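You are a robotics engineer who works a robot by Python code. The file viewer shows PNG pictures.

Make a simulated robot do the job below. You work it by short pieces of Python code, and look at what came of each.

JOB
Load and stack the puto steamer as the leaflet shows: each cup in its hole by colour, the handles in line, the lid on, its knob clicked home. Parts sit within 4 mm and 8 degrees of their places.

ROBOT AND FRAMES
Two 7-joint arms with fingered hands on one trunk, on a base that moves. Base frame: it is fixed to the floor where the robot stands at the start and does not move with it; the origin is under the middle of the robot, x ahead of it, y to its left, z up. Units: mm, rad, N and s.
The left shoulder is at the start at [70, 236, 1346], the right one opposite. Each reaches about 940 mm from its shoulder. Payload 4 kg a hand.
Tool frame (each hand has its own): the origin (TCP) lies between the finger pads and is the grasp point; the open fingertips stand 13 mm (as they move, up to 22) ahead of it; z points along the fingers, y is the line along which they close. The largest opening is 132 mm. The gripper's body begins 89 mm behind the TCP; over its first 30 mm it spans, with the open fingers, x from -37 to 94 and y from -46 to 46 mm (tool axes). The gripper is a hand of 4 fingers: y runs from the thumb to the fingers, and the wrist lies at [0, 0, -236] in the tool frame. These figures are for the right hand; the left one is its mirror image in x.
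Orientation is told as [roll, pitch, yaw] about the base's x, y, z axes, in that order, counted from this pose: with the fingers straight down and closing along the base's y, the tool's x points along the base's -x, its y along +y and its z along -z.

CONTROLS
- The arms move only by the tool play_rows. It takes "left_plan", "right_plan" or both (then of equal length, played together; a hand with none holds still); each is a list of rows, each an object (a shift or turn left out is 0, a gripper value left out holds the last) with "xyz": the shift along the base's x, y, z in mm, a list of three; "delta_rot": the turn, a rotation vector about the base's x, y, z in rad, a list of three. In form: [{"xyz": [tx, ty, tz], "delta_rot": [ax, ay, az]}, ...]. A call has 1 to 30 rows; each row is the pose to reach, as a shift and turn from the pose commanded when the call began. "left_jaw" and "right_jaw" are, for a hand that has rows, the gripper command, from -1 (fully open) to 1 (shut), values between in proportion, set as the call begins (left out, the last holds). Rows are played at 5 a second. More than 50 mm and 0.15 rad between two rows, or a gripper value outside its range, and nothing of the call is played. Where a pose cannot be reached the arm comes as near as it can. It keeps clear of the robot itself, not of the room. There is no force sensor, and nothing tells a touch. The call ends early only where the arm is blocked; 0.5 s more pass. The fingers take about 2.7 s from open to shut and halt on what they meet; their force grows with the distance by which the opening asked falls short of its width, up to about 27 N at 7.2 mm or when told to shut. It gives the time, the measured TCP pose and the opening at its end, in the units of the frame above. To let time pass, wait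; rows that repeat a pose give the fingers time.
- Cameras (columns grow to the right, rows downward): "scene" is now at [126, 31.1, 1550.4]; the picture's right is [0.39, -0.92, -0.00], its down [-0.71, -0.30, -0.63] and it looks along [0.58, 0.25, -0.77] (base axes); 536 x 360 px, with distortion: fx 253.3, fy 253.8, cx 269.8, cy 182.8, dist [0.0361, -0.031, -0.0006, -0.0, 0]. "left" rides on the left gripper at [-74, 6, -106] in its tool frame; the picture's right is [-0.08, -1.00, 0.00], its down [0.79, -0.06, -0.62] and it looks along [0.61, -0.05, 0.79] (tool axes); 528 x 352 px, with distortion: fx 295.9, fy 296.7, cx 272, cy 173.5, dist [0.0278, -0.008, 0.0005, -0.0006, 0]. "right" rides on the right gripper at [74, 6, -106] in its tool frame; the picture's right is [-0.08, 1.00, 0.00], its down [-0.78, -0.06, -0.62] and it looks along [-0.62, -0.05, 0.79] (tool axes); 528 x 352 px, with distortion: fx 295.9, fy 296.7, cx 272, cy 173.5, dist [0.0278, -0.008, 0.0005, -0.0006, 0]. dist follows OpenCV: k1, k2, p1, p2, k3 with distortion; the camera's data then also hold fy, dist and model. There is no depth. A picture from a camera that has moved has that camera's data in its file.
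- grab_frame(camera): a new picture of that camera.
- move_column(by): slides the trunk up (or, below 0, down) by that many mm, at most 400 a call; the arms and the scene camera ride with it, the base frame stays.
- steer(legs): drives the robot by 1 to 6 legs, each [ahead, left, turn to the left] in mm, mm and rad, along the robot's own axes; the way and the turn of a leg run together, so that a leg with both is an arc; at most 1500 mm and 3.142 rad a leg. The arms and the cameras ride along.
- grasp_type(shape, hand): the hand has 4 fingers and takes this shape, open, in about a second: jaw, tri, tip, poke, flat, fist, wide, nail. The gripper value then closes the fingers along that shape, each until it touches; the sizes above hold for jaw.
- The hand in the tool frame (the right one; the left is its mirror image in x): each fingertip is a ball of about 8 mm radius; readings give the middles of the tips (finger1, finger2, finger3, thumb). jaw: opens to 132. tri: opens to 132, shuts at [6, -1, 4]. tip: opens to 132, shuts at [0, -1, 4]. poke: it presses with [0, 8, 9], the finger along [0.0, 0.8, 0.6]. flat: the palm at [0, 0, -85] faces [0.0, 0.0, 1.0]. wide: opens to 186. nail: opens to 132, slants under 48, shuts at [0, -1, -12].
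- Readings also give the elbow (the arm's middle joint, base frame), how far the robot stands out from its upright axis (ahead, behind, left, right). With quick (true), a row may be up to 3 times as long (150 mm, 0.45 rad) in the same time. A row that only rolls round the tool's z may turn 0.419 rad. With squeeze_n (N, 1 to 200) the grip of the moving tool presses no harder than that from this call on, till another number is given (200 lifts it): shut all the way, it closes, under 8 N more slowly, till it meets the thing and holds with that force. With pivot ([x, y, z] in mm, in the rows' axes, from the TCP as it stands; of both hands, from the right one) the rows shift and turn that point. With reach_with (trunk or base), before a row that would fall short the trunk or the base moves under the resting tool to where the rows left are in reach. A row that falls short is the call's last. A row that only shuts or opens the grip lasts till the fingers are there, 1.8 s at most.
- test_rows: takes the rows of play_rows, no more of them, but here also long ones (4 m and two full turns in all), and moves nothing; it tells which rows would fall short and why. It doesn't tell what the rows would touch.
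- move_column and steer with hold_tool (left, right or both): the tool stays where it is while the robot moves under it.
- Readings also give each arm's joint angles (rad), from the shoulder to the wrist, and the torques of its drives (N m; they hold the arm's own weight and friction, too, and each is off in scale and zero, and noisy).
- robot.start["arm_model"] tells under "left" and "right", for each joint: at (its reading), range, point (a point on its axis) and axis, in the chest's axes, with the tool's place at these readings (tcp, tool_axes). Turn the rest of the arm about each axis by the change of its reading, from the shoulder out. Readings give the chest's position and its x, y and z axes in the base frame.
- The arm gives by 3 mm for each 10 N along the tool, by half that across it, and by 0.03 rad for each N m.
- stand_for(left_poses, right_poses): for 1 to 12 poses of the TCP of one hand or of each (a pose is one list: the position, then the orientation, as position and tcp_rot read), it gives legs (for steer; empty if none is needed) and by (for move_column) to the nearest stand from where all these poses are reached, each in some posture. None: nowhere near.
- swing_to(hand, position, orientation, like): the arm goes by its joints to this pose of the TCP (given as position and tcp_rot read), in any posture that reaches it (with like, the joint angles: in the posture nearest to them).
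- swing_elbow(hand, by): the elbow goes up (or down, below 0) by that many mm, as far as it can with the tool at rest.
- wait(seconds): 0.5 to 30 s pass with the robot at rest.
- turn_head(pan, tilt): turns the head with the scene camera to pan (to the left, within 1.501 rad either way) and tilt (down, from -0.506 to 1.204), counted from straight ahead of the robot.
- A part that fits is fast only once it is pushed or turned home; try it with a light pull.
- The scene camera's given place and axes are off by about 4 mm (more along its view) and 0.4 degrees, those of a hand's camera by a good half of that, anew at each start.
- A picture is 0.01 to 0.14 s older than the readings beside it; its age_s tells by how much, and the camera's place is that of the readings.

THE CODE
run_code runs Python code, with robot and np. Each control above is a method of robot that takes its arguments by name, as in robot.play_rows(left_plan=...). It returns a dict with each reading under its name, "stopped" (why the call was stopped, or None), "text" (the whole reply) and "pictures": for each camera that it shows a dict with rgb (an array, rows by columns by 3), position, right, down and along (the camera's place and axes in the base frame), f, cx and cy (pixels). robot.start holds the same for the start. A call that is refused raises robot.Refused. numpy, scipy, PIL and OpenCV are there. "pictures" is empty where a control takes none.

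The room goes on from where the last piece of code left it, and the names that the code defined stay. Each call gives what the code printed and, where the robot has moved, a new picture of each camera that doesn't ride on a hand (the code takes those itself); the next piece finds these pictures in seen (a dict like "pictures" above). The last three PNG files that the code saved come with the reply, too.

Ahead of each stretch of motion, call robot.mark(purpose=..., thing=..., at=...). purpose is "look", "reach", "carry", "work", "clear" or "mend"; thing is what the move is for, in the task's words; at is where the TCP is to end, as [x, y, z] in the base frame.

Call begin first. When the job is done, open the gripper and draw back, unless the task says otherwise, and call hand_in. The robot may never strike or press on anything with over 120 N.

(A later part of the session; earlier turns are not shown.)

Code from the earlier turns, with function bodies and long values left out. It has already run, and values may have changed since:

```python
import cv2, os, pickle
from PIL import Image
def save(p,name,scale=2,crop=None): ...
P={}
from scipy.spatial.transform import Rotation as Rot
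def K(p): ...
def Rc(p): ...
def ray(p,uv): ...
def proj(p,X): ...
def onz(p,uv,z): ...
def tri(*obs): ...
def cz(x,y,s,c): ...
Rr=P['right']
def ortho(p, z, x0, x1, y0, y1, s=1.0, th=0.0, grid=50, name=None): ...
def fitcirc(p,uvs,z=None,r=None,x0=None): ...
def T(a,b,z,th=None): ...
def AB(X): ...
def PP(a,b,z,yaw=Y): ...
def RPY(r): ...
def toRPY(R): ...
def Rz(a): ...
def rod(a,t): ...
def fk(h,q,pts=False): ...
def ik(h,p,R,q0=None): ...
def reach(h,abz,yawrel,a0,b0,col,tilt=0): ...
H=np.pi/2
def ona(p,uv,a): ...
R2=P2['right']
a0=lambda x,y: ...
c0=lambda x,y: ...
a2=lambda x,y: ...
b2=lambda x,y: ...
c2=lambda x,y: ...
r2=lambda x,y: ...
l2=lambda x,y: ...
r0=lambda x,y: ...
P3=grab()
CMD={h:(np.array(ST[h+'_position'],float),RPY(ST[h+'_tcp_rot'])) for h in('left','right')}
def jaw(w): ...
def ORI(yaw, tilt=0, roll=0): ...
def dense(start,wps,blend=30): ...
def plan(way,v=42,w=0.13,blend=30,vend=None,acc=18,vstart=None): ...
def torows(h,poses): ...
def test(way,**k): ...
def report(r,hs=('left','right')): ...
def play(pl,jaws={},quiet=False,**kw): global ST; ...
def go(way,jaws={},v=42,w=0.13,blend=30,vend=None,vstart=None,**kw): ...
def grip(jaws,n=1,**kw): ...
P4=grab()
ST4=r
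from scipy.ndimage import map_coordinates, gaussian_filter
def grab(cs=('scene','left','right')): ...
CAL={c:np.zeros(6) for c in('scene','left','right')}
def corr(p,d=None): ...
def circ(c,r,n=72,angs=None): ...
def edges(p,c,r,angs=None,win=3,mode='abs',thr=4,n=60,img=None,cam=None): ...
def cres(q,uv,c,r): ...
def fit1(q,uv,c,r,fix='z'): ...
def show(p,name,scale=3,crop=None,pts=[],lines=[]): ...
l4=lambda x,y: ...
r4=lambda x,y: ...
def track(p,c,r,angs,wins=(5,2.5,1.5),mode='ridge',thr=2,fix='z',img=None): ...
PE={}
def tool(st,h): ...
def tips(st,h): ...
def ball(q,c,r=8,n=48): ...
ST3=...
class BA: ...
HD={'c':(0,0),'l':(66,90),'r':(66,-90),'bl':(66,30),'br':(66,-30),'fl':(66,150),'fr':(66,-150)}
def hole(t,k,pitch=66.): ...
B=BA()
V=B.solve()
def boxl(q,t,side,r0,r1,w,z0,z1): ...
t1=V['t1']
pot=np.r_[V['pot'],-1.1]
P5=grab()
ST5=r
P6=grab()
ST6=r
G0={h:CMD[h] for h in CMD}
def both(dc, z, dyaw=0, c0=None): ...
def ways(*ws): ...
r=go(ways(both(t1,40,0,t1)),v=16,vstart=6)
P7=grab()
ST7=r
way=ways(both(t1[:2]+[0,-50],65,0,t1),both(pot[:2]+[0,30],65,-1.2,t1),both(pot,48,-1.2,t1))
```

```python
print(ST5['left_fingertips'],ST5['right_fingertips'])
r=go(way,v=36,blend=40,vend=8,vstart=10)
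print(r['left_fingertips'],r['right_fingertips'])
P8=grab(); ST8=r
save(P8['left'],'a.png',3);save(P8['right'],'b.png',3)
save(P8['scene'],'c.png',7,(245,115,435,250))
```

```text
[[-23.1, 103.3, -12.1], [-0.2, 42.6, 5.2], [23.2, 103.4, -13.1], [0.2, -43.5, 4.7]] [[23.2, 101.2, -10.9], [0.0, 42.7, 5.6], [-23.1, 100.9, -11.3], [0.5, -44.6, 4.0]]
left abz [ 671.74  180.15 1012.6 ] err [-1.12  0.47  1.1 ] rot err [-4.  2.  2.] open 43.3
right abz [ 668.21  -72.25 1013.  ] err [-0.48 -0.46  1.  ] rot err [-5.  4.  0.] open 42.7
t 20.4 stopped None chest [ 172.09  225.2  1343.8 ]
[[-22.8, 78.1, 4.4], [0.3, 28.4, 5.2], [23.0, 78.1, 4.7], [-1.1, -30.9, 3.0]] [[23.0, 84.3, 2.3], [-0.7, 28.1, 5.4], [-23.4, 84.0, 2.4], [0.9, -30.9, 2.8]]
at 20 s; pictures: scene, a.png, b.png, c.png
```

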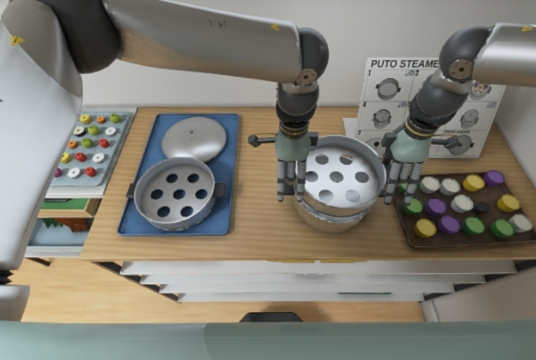

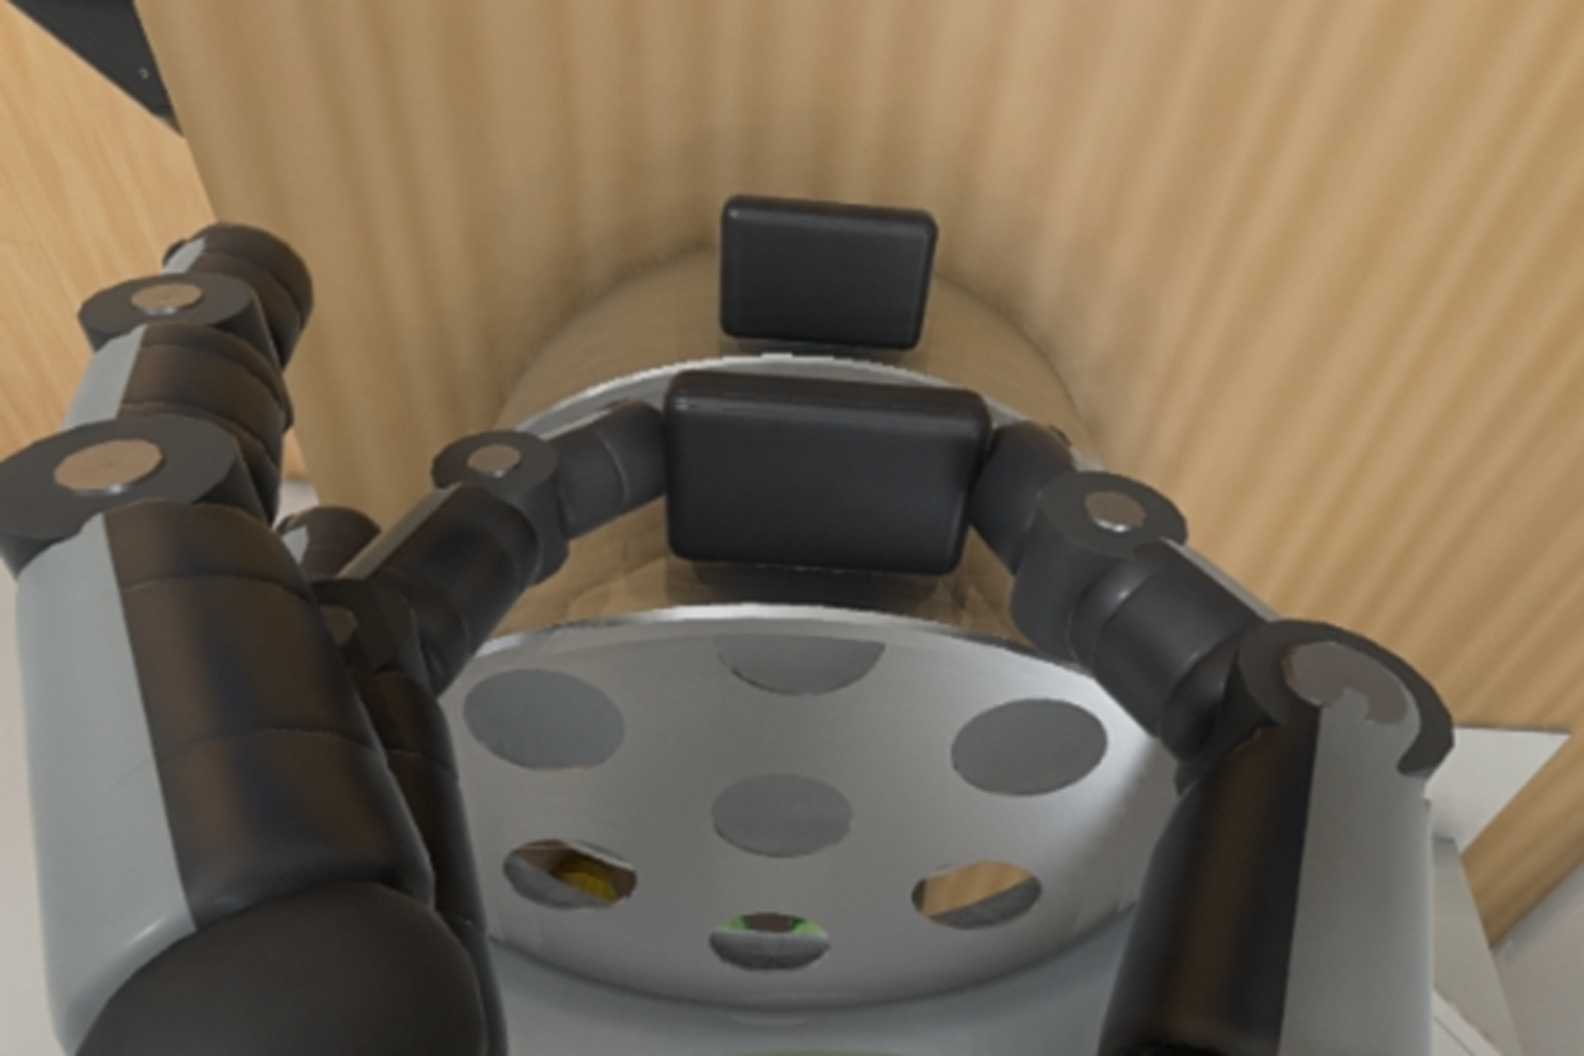

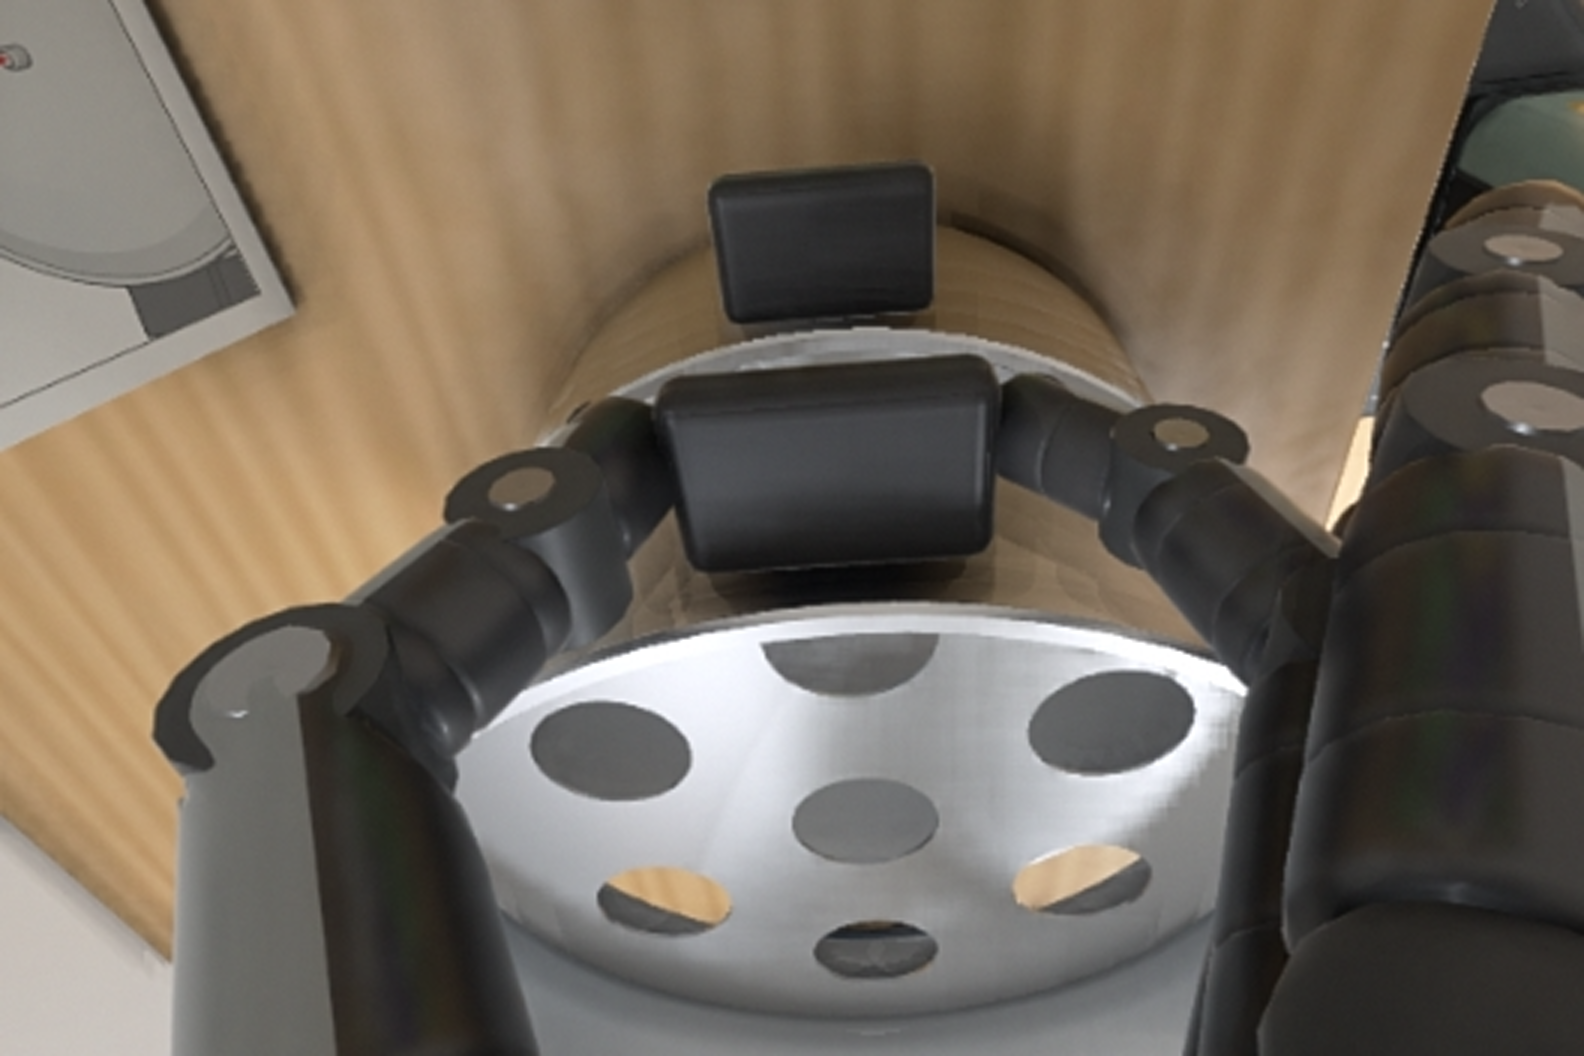

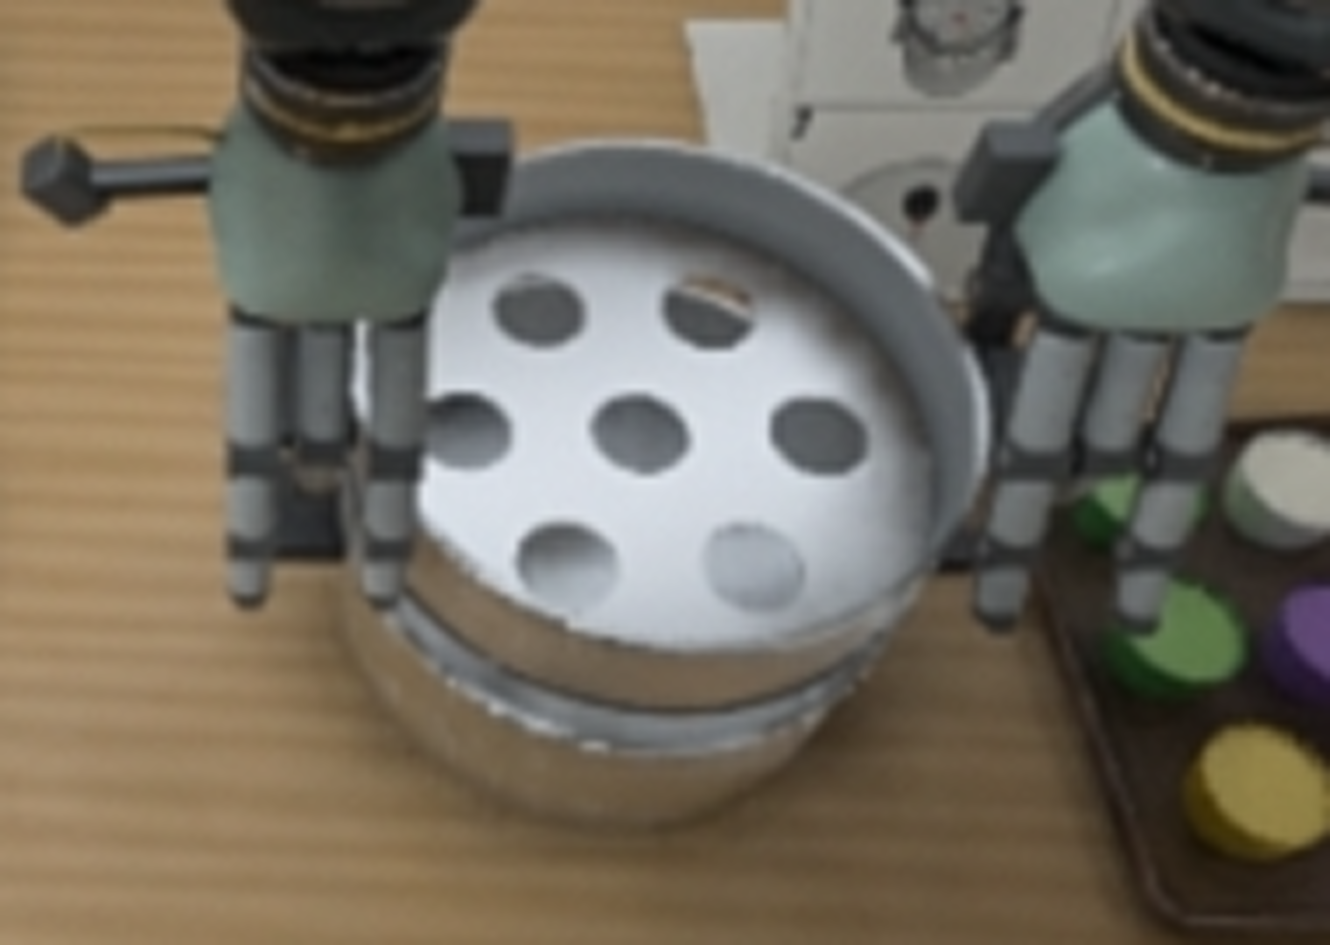

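```python
def lineedge(p,A,Bp,win=3,mode='abs'):
    A=np.array(A,float);Bp=np.array(Bp,float); d=(Bp-A)/np.linalg.norm(Bp-A); nn=np.array([d[1],-d[0]])
    im=gaussian_filter(p['rgb'].astype(float),(.6,.6,0)); s=np.arange(-win,win+.01,.1); pts=[]
    ts=np.linspace(0,1,15); xy=(A+ts[:,None]*(Bp-A))[:,None,:]+s[None,:,None]*nn
    pr=np.stack([map_coordinates(im[...,k],[xy[...,1],xy[...,0]],order=3,mode='nearest') for k in range(3)],-1)
    g=np.linalg.norm(np.gradient(pr,.1,axis=1),axis=2); pts=xy[np.arange(15),g.argmax(1)]
    return cv2.fitLine(pts.astype(np.float32),cv2.DIST_HUBER,0,.01,.01).ravel()
def isect(l1,l2):
    t=np.linalg.solve(np.c_[l1[:2],-l2[:2]],l2[2:]-l1[2:]); return l1[2:]+t[0]*l1[:2]
def quad(p,C):
    C=np.array(C,float)
    for w_ in(3,1.5):
        Ls=[lineedge(p,C[i]*.8+C[(i+1)%4]*.2,C[i]*.2+C[(i+1)%4]*.8,w_) for i in range(4)]
        C=np.array([isect(Ls[i-1],Ls[i]) for i in range(4)])
    return C
Q={}
Q['L7']=quad(P7['left'],[cz(x,y-528,1.5,(0,0)) for x,y in[(360,614),(465,622),(458,689),(360,683)]])
Q['R7']=quad(P7['right'],[cz(x-792,y-528,1.5,(0,0)) for x,y in[(1147,610),(1256,602),(1256,674),(1156,683)]])
Q['L8']=quad(P8['left'],[cz(x,y,3,(0,0)) for x,y in[(722,194),(940,210),(920,350),(721,338)]])
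Q['R8']=quad(P8['right'],[cz(x,y,3,(0,0)) for x,y in[(707,177),(936,160),(935,310),(725,325)]])
qL6,qR6=corr(P6['left']),corr(P6['right'])
for n,q,dz in(('L7',qL6,92),('R7',qR6,92),('L8',qL6,81),('R8',qR6,81)):
    X=np.array([AB(x) for x in onz(q,Q[n],963.5-dz)]); print(n,'mid',X.mean(0),'width',abs(X[1,0]-X[0,0]+X[2,0]-X[3,0])/2,'b out/in',X[:2,1].mean(),X[2:,1].mean())
ims=[show(p,None,3,(200,30,350,140),lines=[Q[n]]) for n,p in(('L7',P7['left']),('R7',P7['right']),('L8',P8['left']),('R8',P8['right']))]
Image.fromarray(np.vstack([np.hstack(ims[:2]),np.hstack(ims[2:])])).save('a.png')
# holes in the hand views: did the tier shift in the grip?
for h in('left','right'):
    q=corr(P6[h])
    for Pn in(P6,P7,P8):
        o=[]
        for k in(['bl','fl','c'] if h=='left' else ['br','fr','c']):
            c=hole(t1,k,65.6)
            for w_ in(4,1.5):
                e=edges(Pn[h],c,18.07,win=w_,n=40,thr=2,cam=q); c,_,f=fit1(q,e,c,18.07,'zr')
            o.append(AB(c-hole(t1,k,65.6))[:2])
        print(h,np.ravel(o))
```

```text
L7 mid [677.41 624.26 871.5 ] width 45.78600293656547 b out/in 641.1497355453687 607.3662847111316
R7 mid [676.44 376.98 871.5 ] width 46.16369640276076 b out/in 359.9235396986959 394.0357006187595
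L8 mid [678.55 623.57 882.5 ] width 45.98157292233151 b out/in 640.7642963138094 606.3832071348429
R8 mid [676.08 375.37 882.5 ] width 45.88195743877043 b out/in 357.8678586336724 392.8741919397062
left [-0.01  1.93  1.08  2.06  0.53  2.57]
left [-0.35  2.02  0.99  2.75  0.15  2.84]
left [-0.2   1.41  1.04  2.72  0.07  2.35]
right [-2.1  -0.67 -2.11 -1.16 -2.27 -0.66]
right [-1.99 -0.45 -1.81 -0.97 -1.91 -0.55]
right [-1.12  0.1  -1.61 -0.35 -1.52  0.31]
at 20 s; pictures: a.png
```

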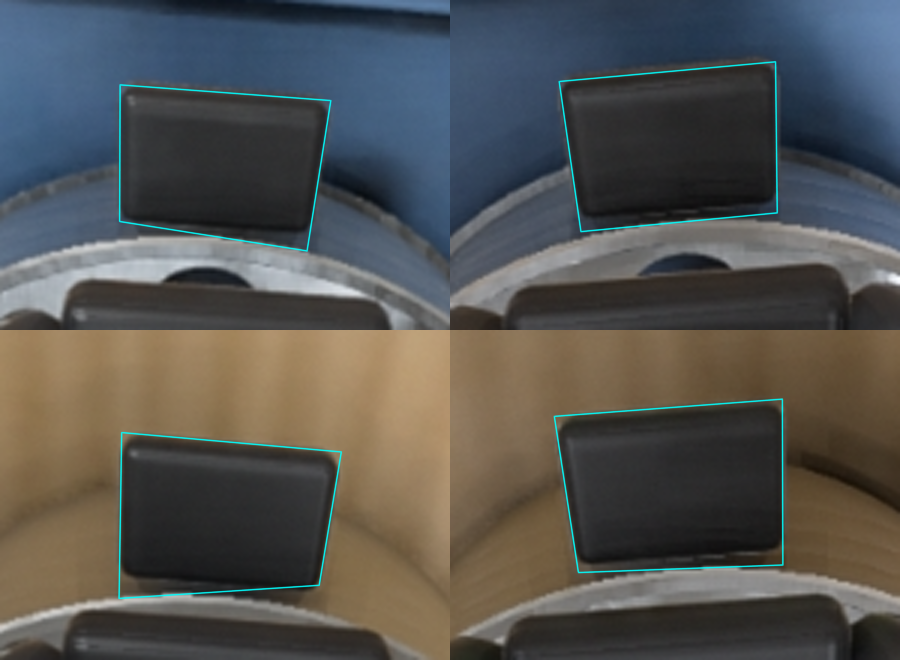

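```python
def holes_obs(p,t,ks,pitch=65.6,wins=(4,1.5),thr=2.5):
    q=corr(p); out={}
    for k in ks:
        c=hole(t,k,pitch); ok=True
        for w_ in wins:
            e=edges(p,c,18.07,win=w_,n=40,thr=thr,cam=q)
            if len(e)<10: ok=False;break
            c,_,f=fit1(q,e,c,18.07,'zr')
        if ok and (abs(f)<.5).sum()>=14: out[k]=e[abs(f)<.5]
    return out
def addholes(B,p,tn,ks,**kw):
    o=holes_obs(p,B.x0[tn],ks,**kw)
    for k,e in o.items(): B.circle(p,e,[tn,'pitch','hr'],lambda V,k=k:(hole(V[tn],k,V['pitch'][0]),V['hr'][0]),neff=3)
    return o
ALL=list(HD)
print([len(o) for o in (addholes(B,P5['left'],'t1',['bl','fl','c','br','fr','r']),addholes(B,P5['right'],'t1',['bl','fl','c','br','fr','l']))])
B.var('t1h',[pot[0],pot[1],t1[2]+49,-1.1]); B.var('t2',[677.2,501.1,885.4,0.1])
o1=addholes(B,P8['left'],'t1h',['bl','fl','c','br','fr','r']);o2=addholes(B,P8['right'],'t1h',['bl','fl','c','br','fr','l']);o3=addholes(B,P8['scene'],'t1h',['bl','fl','c','br','fr','r'],wins=(2,1.2))
o4=addholes(B,P8['scene'],'t2',ALL,wins=(2,1.2))
print(len(o1),len(o2),len(o3),len(o4))
# handle side lines and outer ends
B.var('potyaw',-1.1); B.var('hd',[13,46,139.5])
def addhandle(B,p,C,side,deps,g):
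    def f(q,V):
        t=g(V); an=np.radians(t[3]); X=np.array([AB(x) for x in onz(q,C,t[2]-V['hd'][0])])-np.r_[t[:2],0]
        a=X[:,0]*np.cos(an)+X[:,1]*np.sin(an); b=side*(-X[:,0]*np.sin(an)+X[:,1]*np.cos(an))
        return np.r_[(abs(a[[0,3]].mean())-V['hd'][1]/2)/.2,(abs(a[[1,2]].mean())-V['hd'][1]/2)/.2,(b[:2].mean()-V['hd'][2])/.5]
    B.add(p,deps+['hd'],f)
gp=lambda V:np.r_[V['pot'],V['potyaw']]; g2=lambda V:V['t2']+[0,0,V['rimh'][0],0]
addhandle(B,P8['left'],Q['L8'],1,['pot','potyaw'],gp);addhandle(B,P8['right'],Q['R8'],-1,['pot','potyaw'],gp)
addhandle(B,P7['left'],Q['L7'],1,['t2','rimh'],g2);addhandle(B,P7['right'],Q['R7'],-1,['t2','rimh'],g2)
for n,p,ang,c,deps,g in (('L8',P8['left'],np.arange(68,113,2.),V['pot'],['pot'],lambda V:T(*V['pot'])),('R8',P8['right'],np.arange(246,296,2.),V['pot'],['pot'],lambda V:T(*V['pot'])),
    ('L7',P7['left'],np.arange(68,113,2.),[677.2,501.1,924.6],['t2','rimh'],lambda V:T(*g2(V)[:3])),('R7',P7['right'],np.arange(246,296,2.),[677.2,501.1,924.6],['t2','rimh'],lambda V:T(*g2(V)[:3]))):
    e=edges(p,T(*c),111.6,angs=ang,win=5,mode='down',cam=corr(p)); PE[n]=e
    B.circle(p,e,deps+['rimo'],lambda V,g=g:(g(V),V['rimo'][0]),sig=.6,neff=3)
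V=B.solve(); B.out(['scene','left','right','t1','t2','t1h','pot','potyaw','hd','pitch','hr','rimh','rimr','rimo','stud'])
ims=[show(p,None,3,(160,30,400,160),pts=[PE[n]]) for n,p in(('L7',P7['left']),('R7',P7['right']),('L8',P8['left']),('R8',P8['right']))]
Image.fromarray(np.vstack([np.hstack(ims[:2]),np.hstack(ims[2:])])).save('a.png')
```

```text
[6, 6]
6 6 6 7
scene [ 2.02 -3.35  0.83 -0.79  3.17 -5.21] +- [1.22 1.57 1.36 2.1  1.59 1.31]
left [ 0.15 -1.68 -3.68  1.52 -2.17  0.21] +- [0.64 0.93 1.16 1.23 1.52 1.4 ]
right [-2.47  0.26  2.49  5.1   0.79 -1.59] +- [0.65 0.93 1.17 1.22 1.49 1.33]
t1 [677.8  501.27 936.89   0.13] +- [0.56 0.55 1.35 0.09]
t2 [677.46 501.54 885.06   0.15] +- [0.72 0.67 1.62 0.18]
t1h [670.82  54.31 986.23  -1.05] +- [0.61 0.6  1.36 0.11]
pot [671.48  52.26 943.4 ] +- [0.62 0.58 1.42]
potyaw [-1.34] +- [0.13]
hd [ 28.04  50.09 135.88] +- [10.15  2.49  3.2 ]
pitch [65.78] +- [0.13]
hr [18.17] +- [0.04]
rimh [39.3] +- [0.22]
rimr [109.2] +- [0.23]
rimo [111.93] +- [0.28]
stud [903.87 495.84 916.79] +- [1.19 0.94 1.64]
at 20 s; pictures: a.png
```

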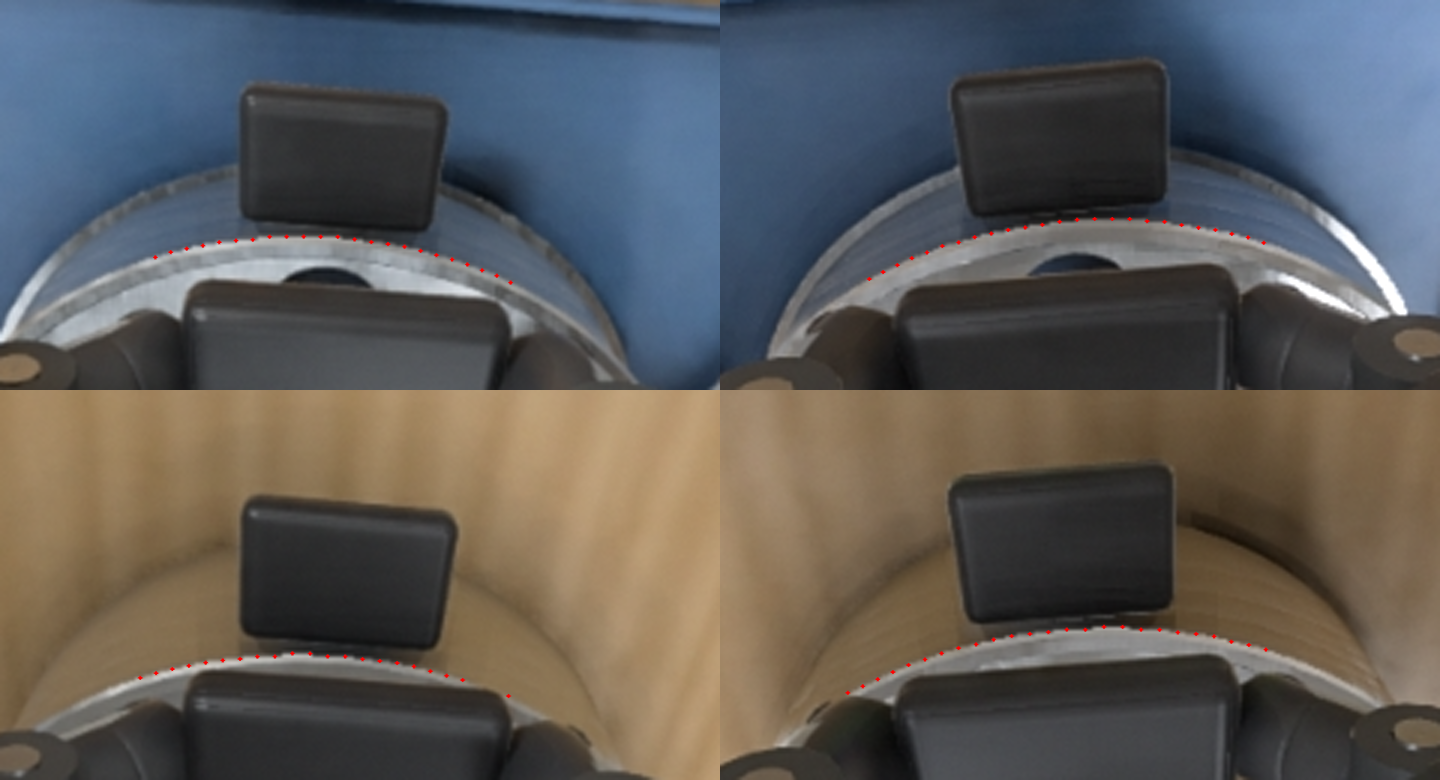

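```python
B.var('hd',[13,46,139.5],[1.5,.7,1.5]); V=B.solve()
for c in CAL: CAL[c]=V[c].copy()
B.out(['t1h','pot','potyaw','hd'])
d=V['pot'][:2]-V['t1h'][:2]; dy=V['potyaw'][0]-V['t1h'][3]; print(d,dy)
tgt=pot[:2]+d
r=go(ways(both(tgt,35,-1.2+dy,t1),both(tgt,17.2,-1.2+dy,t1)),v=10,blend=5,vend=3)
P9=grab(); ST9=r
save(np.vstack([np.hstack([P8['left']['rgb'],P8['right']['rgb']]),np.hstack([P9['left']['rgb'],P9['right']['rgb']])]),'a.png',1.5)
save(P9['scene'],'c.png',7,(245,115,435,250))
print(r['left_joint torques'],ST8['left_joint torques'],r['right_joint torques'],ST8['right_joint torques'])
```

```text
t1h [670.95  54.21 986.23  -1.05] +- [0.6  0.59 1.36 0.11]
pot [671.18  52.2  943.46] +- [0.59 0.58 1.41]
potyaw [-1.25] +- [0.11]
hd [ 13.16  46.4  140.43] +- [1.28 0.35 0.55]
[ 0.24 -2.01] -0.19857159808189895
left abz [673.72 177.73 982.7 ] err [0.19 0.07 2.  ] rot err [-2.  2.  6.] open 43.3
right abz [668.14 -73.64 982.4 ] err [-0.35  0.15  1.2 ] rot err [-5.  4.  1.] open 42.3
t 21.7 stopped None chest [ 172.66  223.3  1345.1 ]
[17.31, 2.31, 6.02, -2.18, 0.05, 0.16, 0.12] [16.4, 1.95, 5.47, -2.31, -0.13, 0.18, 0.0] [14.83, -4.93, 6.16, -1.1, 0.03, 0.04, -0.08] [15.19, -5.45, 6.24, -1.39, -0.09, -0.08, -0.16]
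at 22 s; pictures: scene, a.png, c.png
```

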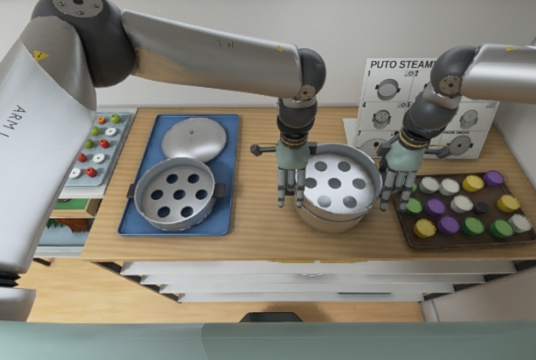

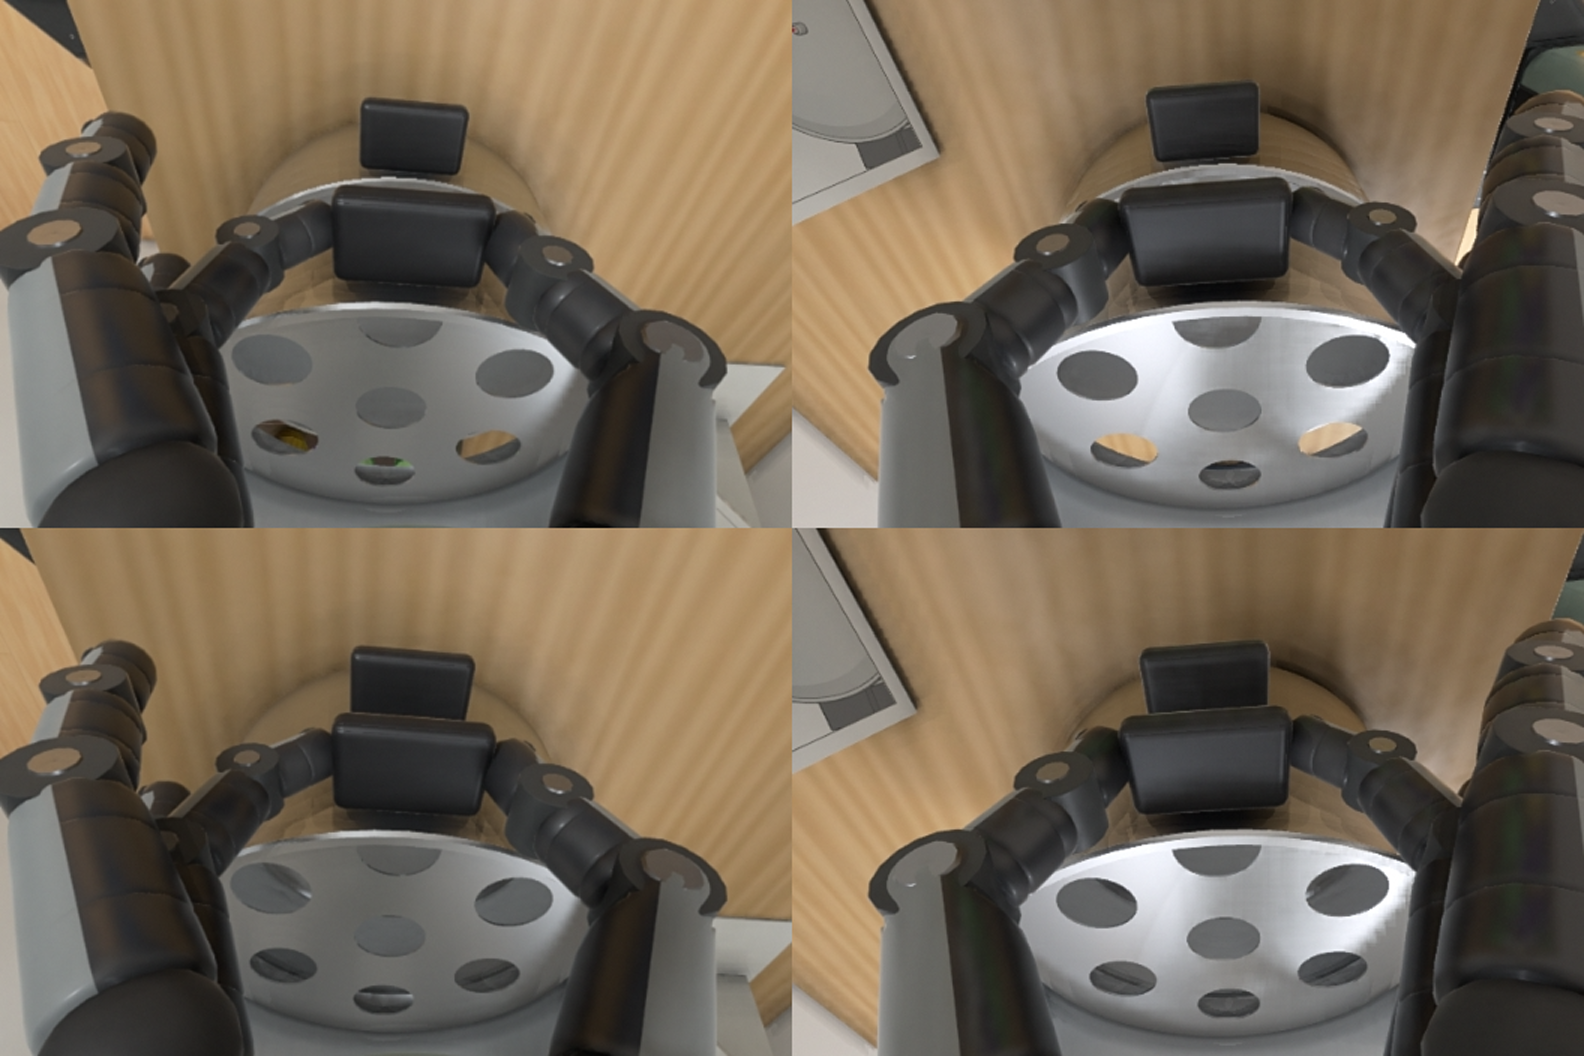

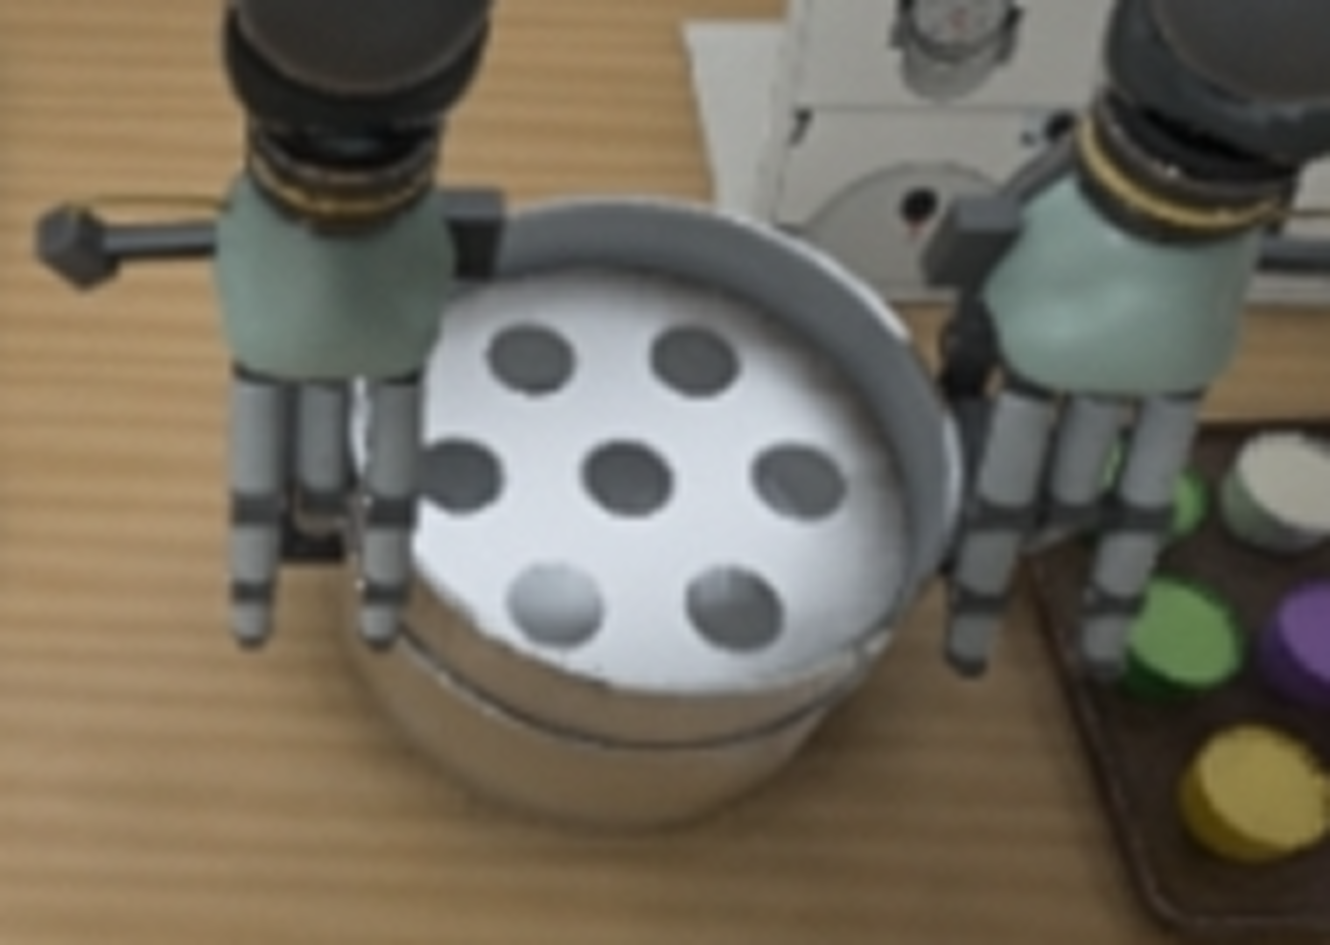

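```python
robot.mark(purpose='clear',thing='first tier',at=list(CMD['right'][0]+[0,0,70]))
r=grip({'left':jaw(68),'right':jaw(68)}); print(r['left_fingertips'],r['right_fingertips'])
P10=grab(); ST10=r
def cupl(q,c,rt=23,rb=17,h=31): return [proj(q,circ(c,rt)),proj(q,circ(c-[0,0,h],rb))]
q=B.q(R2); show(R2,'a.png',9,(0,10,130,140),lines=sum([cupl(q,T(*V[k])) for k in('g1','g2','w1','p1')],[]))
q=B.q(Rr); show(Rr,'b.png',7,(250,115,430,262),lines=sum([cupl(q,T(*V[k])) for k in('g3','g4','w3','w4','p2','y2','y3')],[]))
save(np.vstack([np.hstack([P9['left']['rgb'],P9['right']['rgb']]),np.hstack([P10['left']['rgb'],P10['right']['rgb']])]),'c.png',1.5)
```

```text
left abz [673.63 177.77 982.2 ] err [0.1  0.11 1.5 ] rot err [-2. -3. -1.] open 67.2
right abz [667.96 -73.56 982.2 ] err [-0.53  0.23  1.  ] rot err [-5.  2.  3.] open 67.5
t 23.5 stopped None chest [ 172.52  223.48 1345.  ]
[[-22.8, 98.9, -9.8], [0.1, 41.2, 4.9], [22.7, 99.4, -9.0], [-0.2, -44.0, 3.9]] [[22.9, 101.8, -11.7], [0.2, 42.2, 5.0], [-22.8, 102.0, -12.6], [0.3, -44.1, 3.4]]
at 23 s; pictures: scene, a.png, b.png, c.png
```

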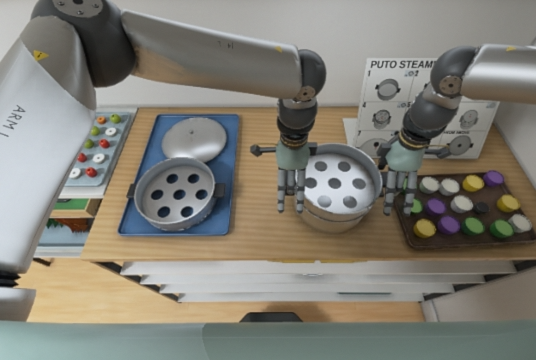

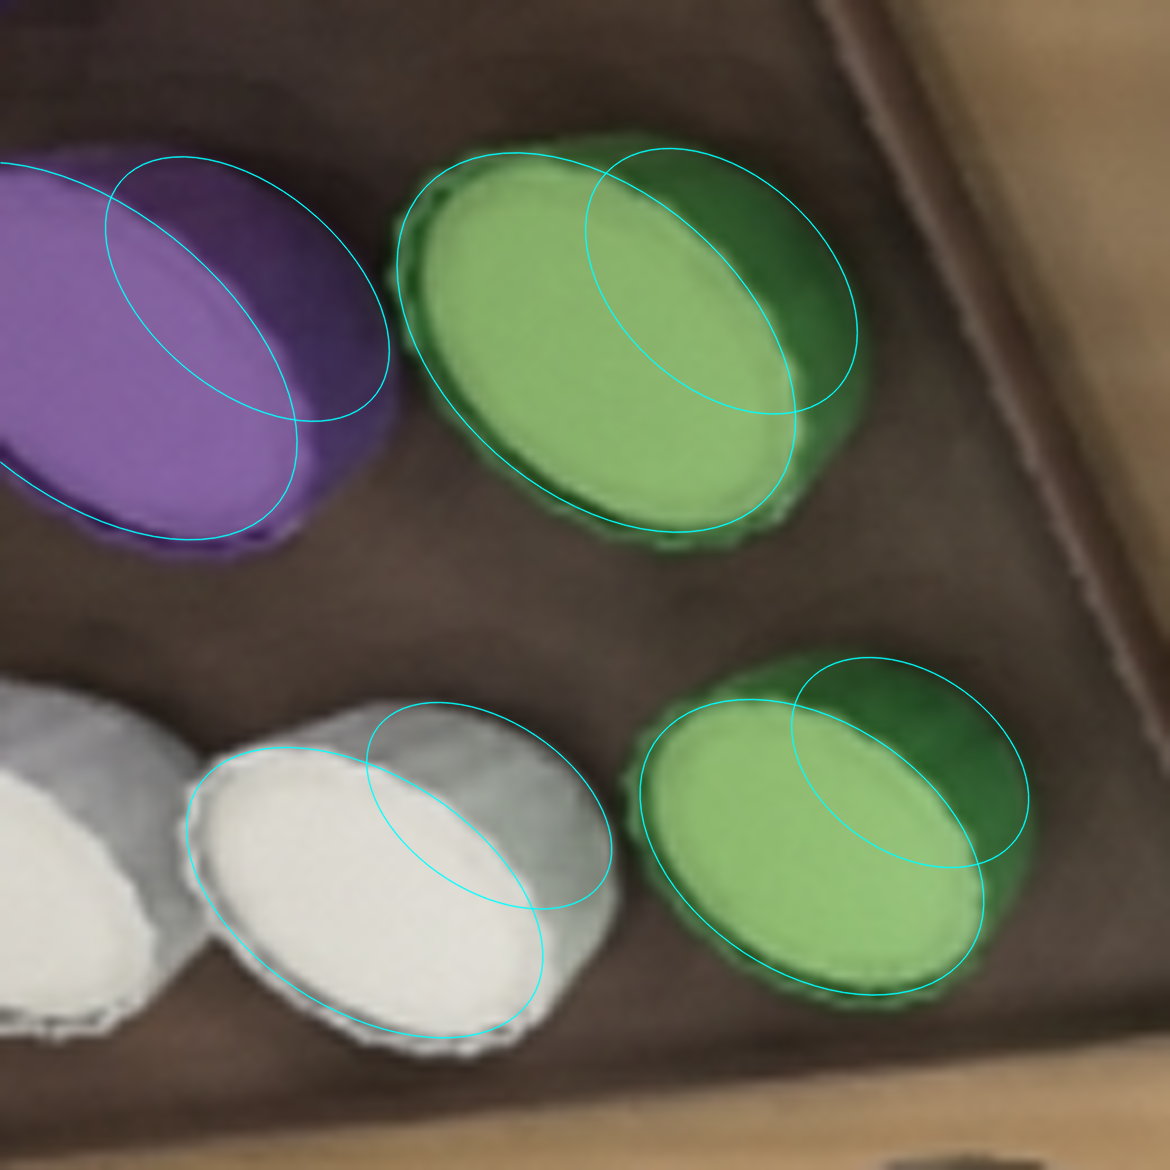

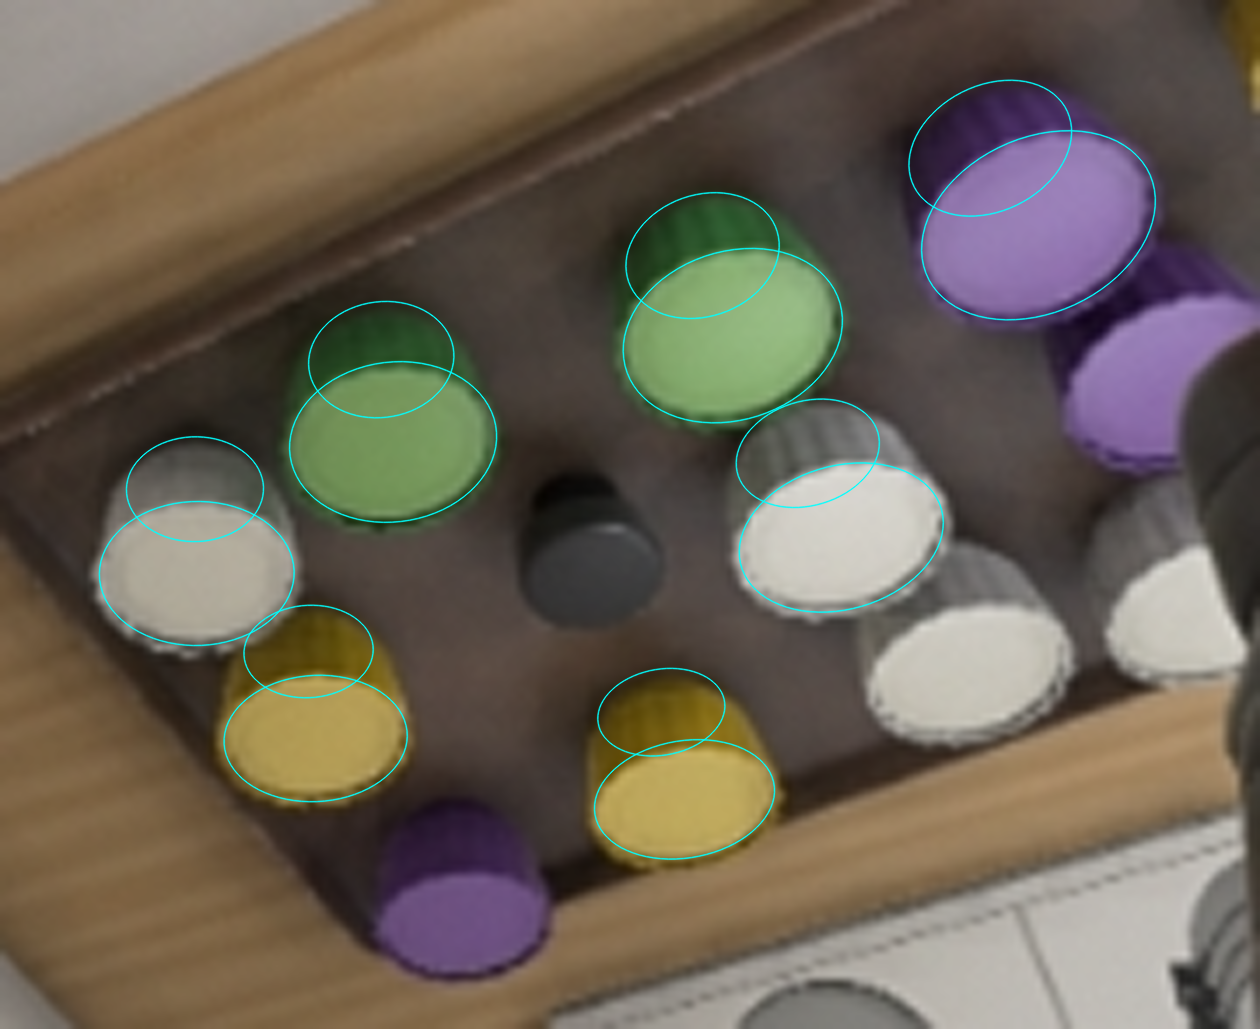

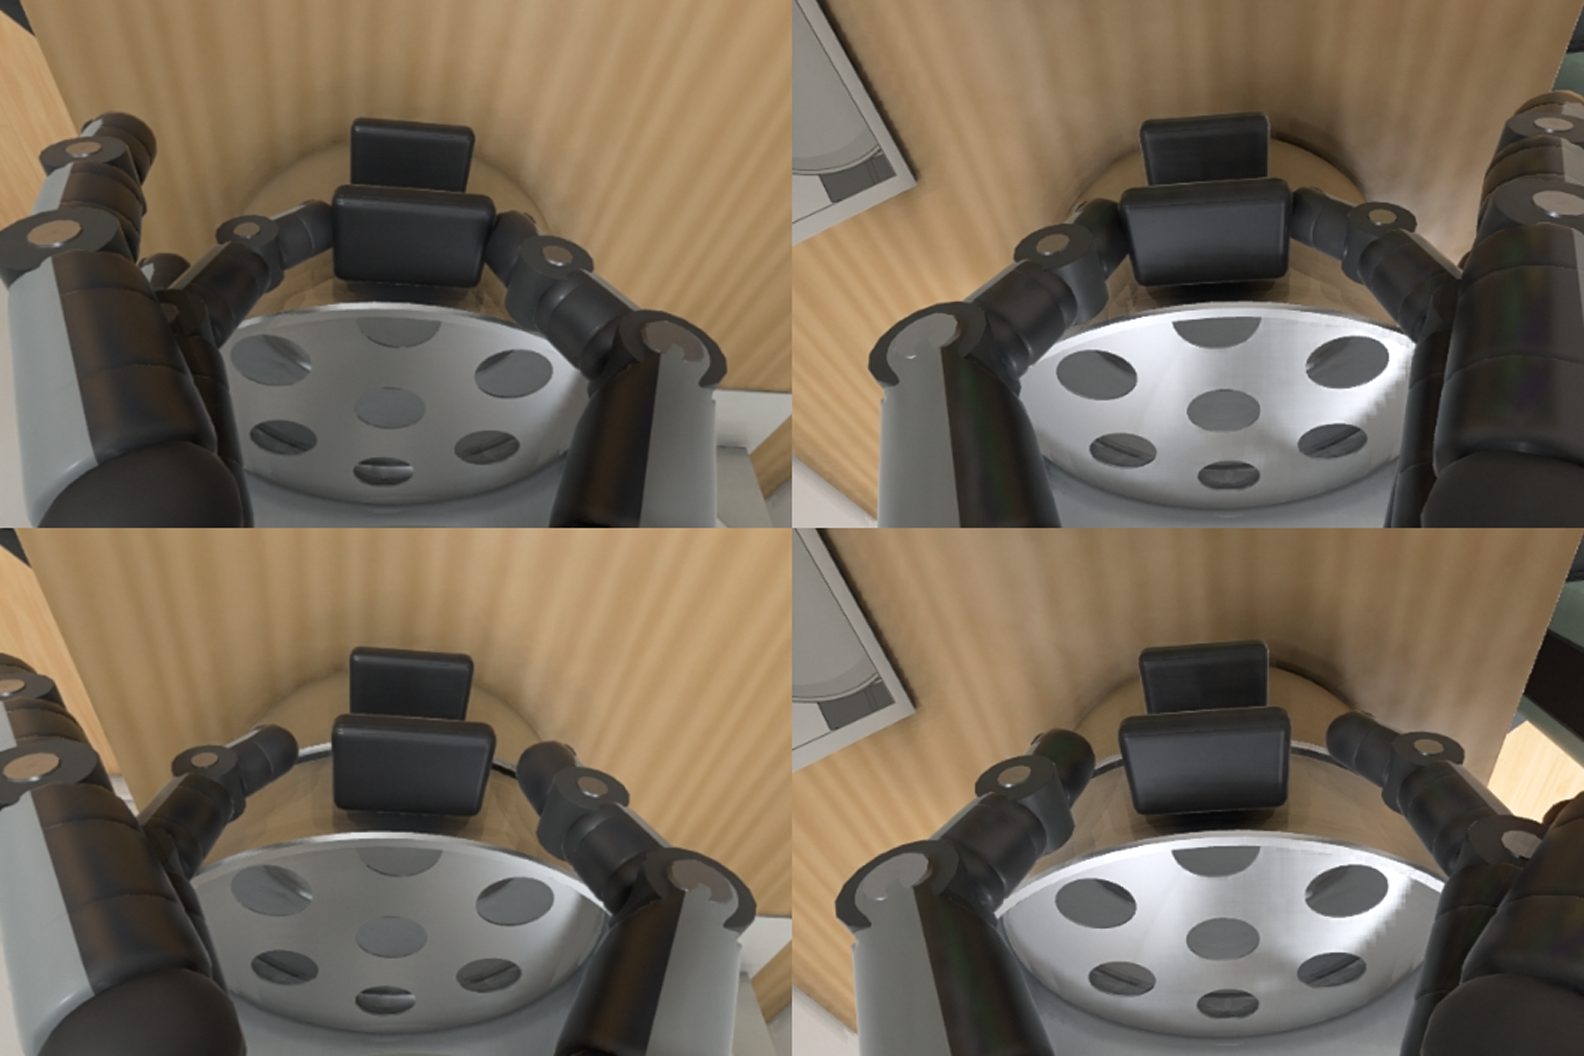

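```python
for h in('left','right'):
    s_=-1 if h=='left' else 1
    ms=[((Pn[h]['position']-tool(st,h)[0])@tool(st,h)[1],Rc(Pn[h])@tool(st,h)[1]) for st,Pn in((robot.start,P),(ST3,P3),(ST4,P4),(ST5,P5),(ST6,P6),(ST7,P7),(ST8,P8),(ST9,P9),(ST10,P10))]
    pos=np.array([m[0] for m in ms]); Rm=Rot.from_matrix(np.array([m[1] for m in ms])).mean().as_matrix()
    print(h,pos.mean(0),pos.std(0)); 
    q=dict(P[h]); q['position']=pos.mean(0); q['right'],q['down'],q['along']=Rm
    globals()['TC_'+h]=q
def tcam(h): return corr(globals()['TC_'+h])
def onx(h,uv,x):
    q=tcam(h); x=x*(-1 if h=='left' else 1); d=ray(q,uv); return q['position']+d*(x-q['position'][0])/d[0]
z3=lambda x,y:cz(x,y,3,(0,0)); z2=lambda x,y:cz(x,y,2,(0,0))
for n,h,uv,x in [('132 f2 DIP','right',z2(955,294),9.5),('132 f2 PIP','right',z2(982,420),10.5),('132 f1 DIP','right',z3(1512,250),32.5),('132 f1 PIP','right',z3(1590,410),33.5),('132 th IP','right',z3(265,502),11),('132 th MCP','right',z3(240,680),12.5),
 ('80 f2 DIP','right',z3(1313,439),9.5),('80 f2 PIP','right',z3(1478,637),10.5),('80 th IP','right',z3(411,497),11),('80 th MCP','right',z3(190,705),12.5),
 ('80 f2 DIP','left',z3(376,464),9.5),('80 th IP','left',z3(1224,520),11),('80 th MCP','left',z3(1422,715),12.5),
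 ('43 f2 DIP','right',z3(1181,433),9.5),('43 th IP','right',z3(521,486),11),('43 th MCP','right',z3(258,680),12.5),('43 f2 DIP','left',z3(493,459),9.5),('43 f2 PIP','left',z3(335,627),10.5),
 ('sp84 DIP','right',z3(1521,248),32.5),('sp84 PIP','right',z3(1545,405),33.5),('sp78 DIP','left',z3(166,297),32.5),('sp78 PIP','left',z3(108,466),33.5),('sp98 DIP','left',z2(-5,212),32.5),('sp98 PIP','left',z2(15,326),33.5)]:
    print(n,h,onx(h,uv,x))
print('disc f2',onx('right',z3(1243,445),9.5),onx('right',z3(1386,455),9.5),'disc th',onx('right',z3(331,520),11),onx('right',z3(492,485),11))
q=tcam('right'); show(P4['right'],'a.png',3,lines=[ball(q,np.array(c)) for c in ST4['right_fingertips']])
_=show(P8['right'],'b.png',3,lines=[ball(q,np.array(c)) for c in ST8['right_fingertips']])
```

```text
left [ -72.92    6.1  -105.54] [1.03 0.6  0.56]
right [  73.59    6.1  -104.89] [0.61 1.14 0.89]
132 f2 DIP right [  9.5   69.99 -15.87]
132 f2 PIP right [ 10.5   57.18 -46.33]
132 f1 DIP right [ 32.5   69.36 -16.48]
132 f1 PIP right [ 33.5   56.74 -46.68]
132 th IP right [ 11.   -69.57 -15.03]
132 th MCP right [ 12.5  -55.68 -46.09]
80 f2 DIP right [  9.5   57.49 -13.85]
80 f2 PIP right [ 10.5   57.12 -47.15]
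80 th IP right [ 11.   -51.01 -15.94]
80 th MCP right [ 12.5  -58.89 -48.85]
80 f2 DIP left [ -9.5   55.31 -15.94]
80 th IP left [-11.   -50.96 -18.43]
80 th MCP left [-12.5  -58.15 -50.3 ]
43 f2 DIP right [  9.5   43.2  -10.75]
43 th IP right [ 11.   -37.67 -15.1 ]
43 th MCP right [ 12.5  -53.89 -46.23]
43 f2 DIP left [ -9.5   41.93 -13.27]
43 f2 PIP left [-10.5   48.12 -44.63]
sp84 DIP right [ 32.5   70.38 -16.19]
sp84 PIP right [ 33.5   54.28 -45.65]
sp78 DIP left [-32.5   68.92 -21.04]
sp78 PIP left [-33.5   56.24 -51.17]
sp98 DIP left [-32.5   80.61 -28.05]
sp98 PIP left [-33.5   60.03 -54.54]
disc f2 [  9.5   49.33 -14.14] [  9.5   63.8  -17.96] disc th [ 11.   -59.3  -19.62] [ 11.   -41.44 -14.49]
at 23 s; pictures: a.png, b.png
```

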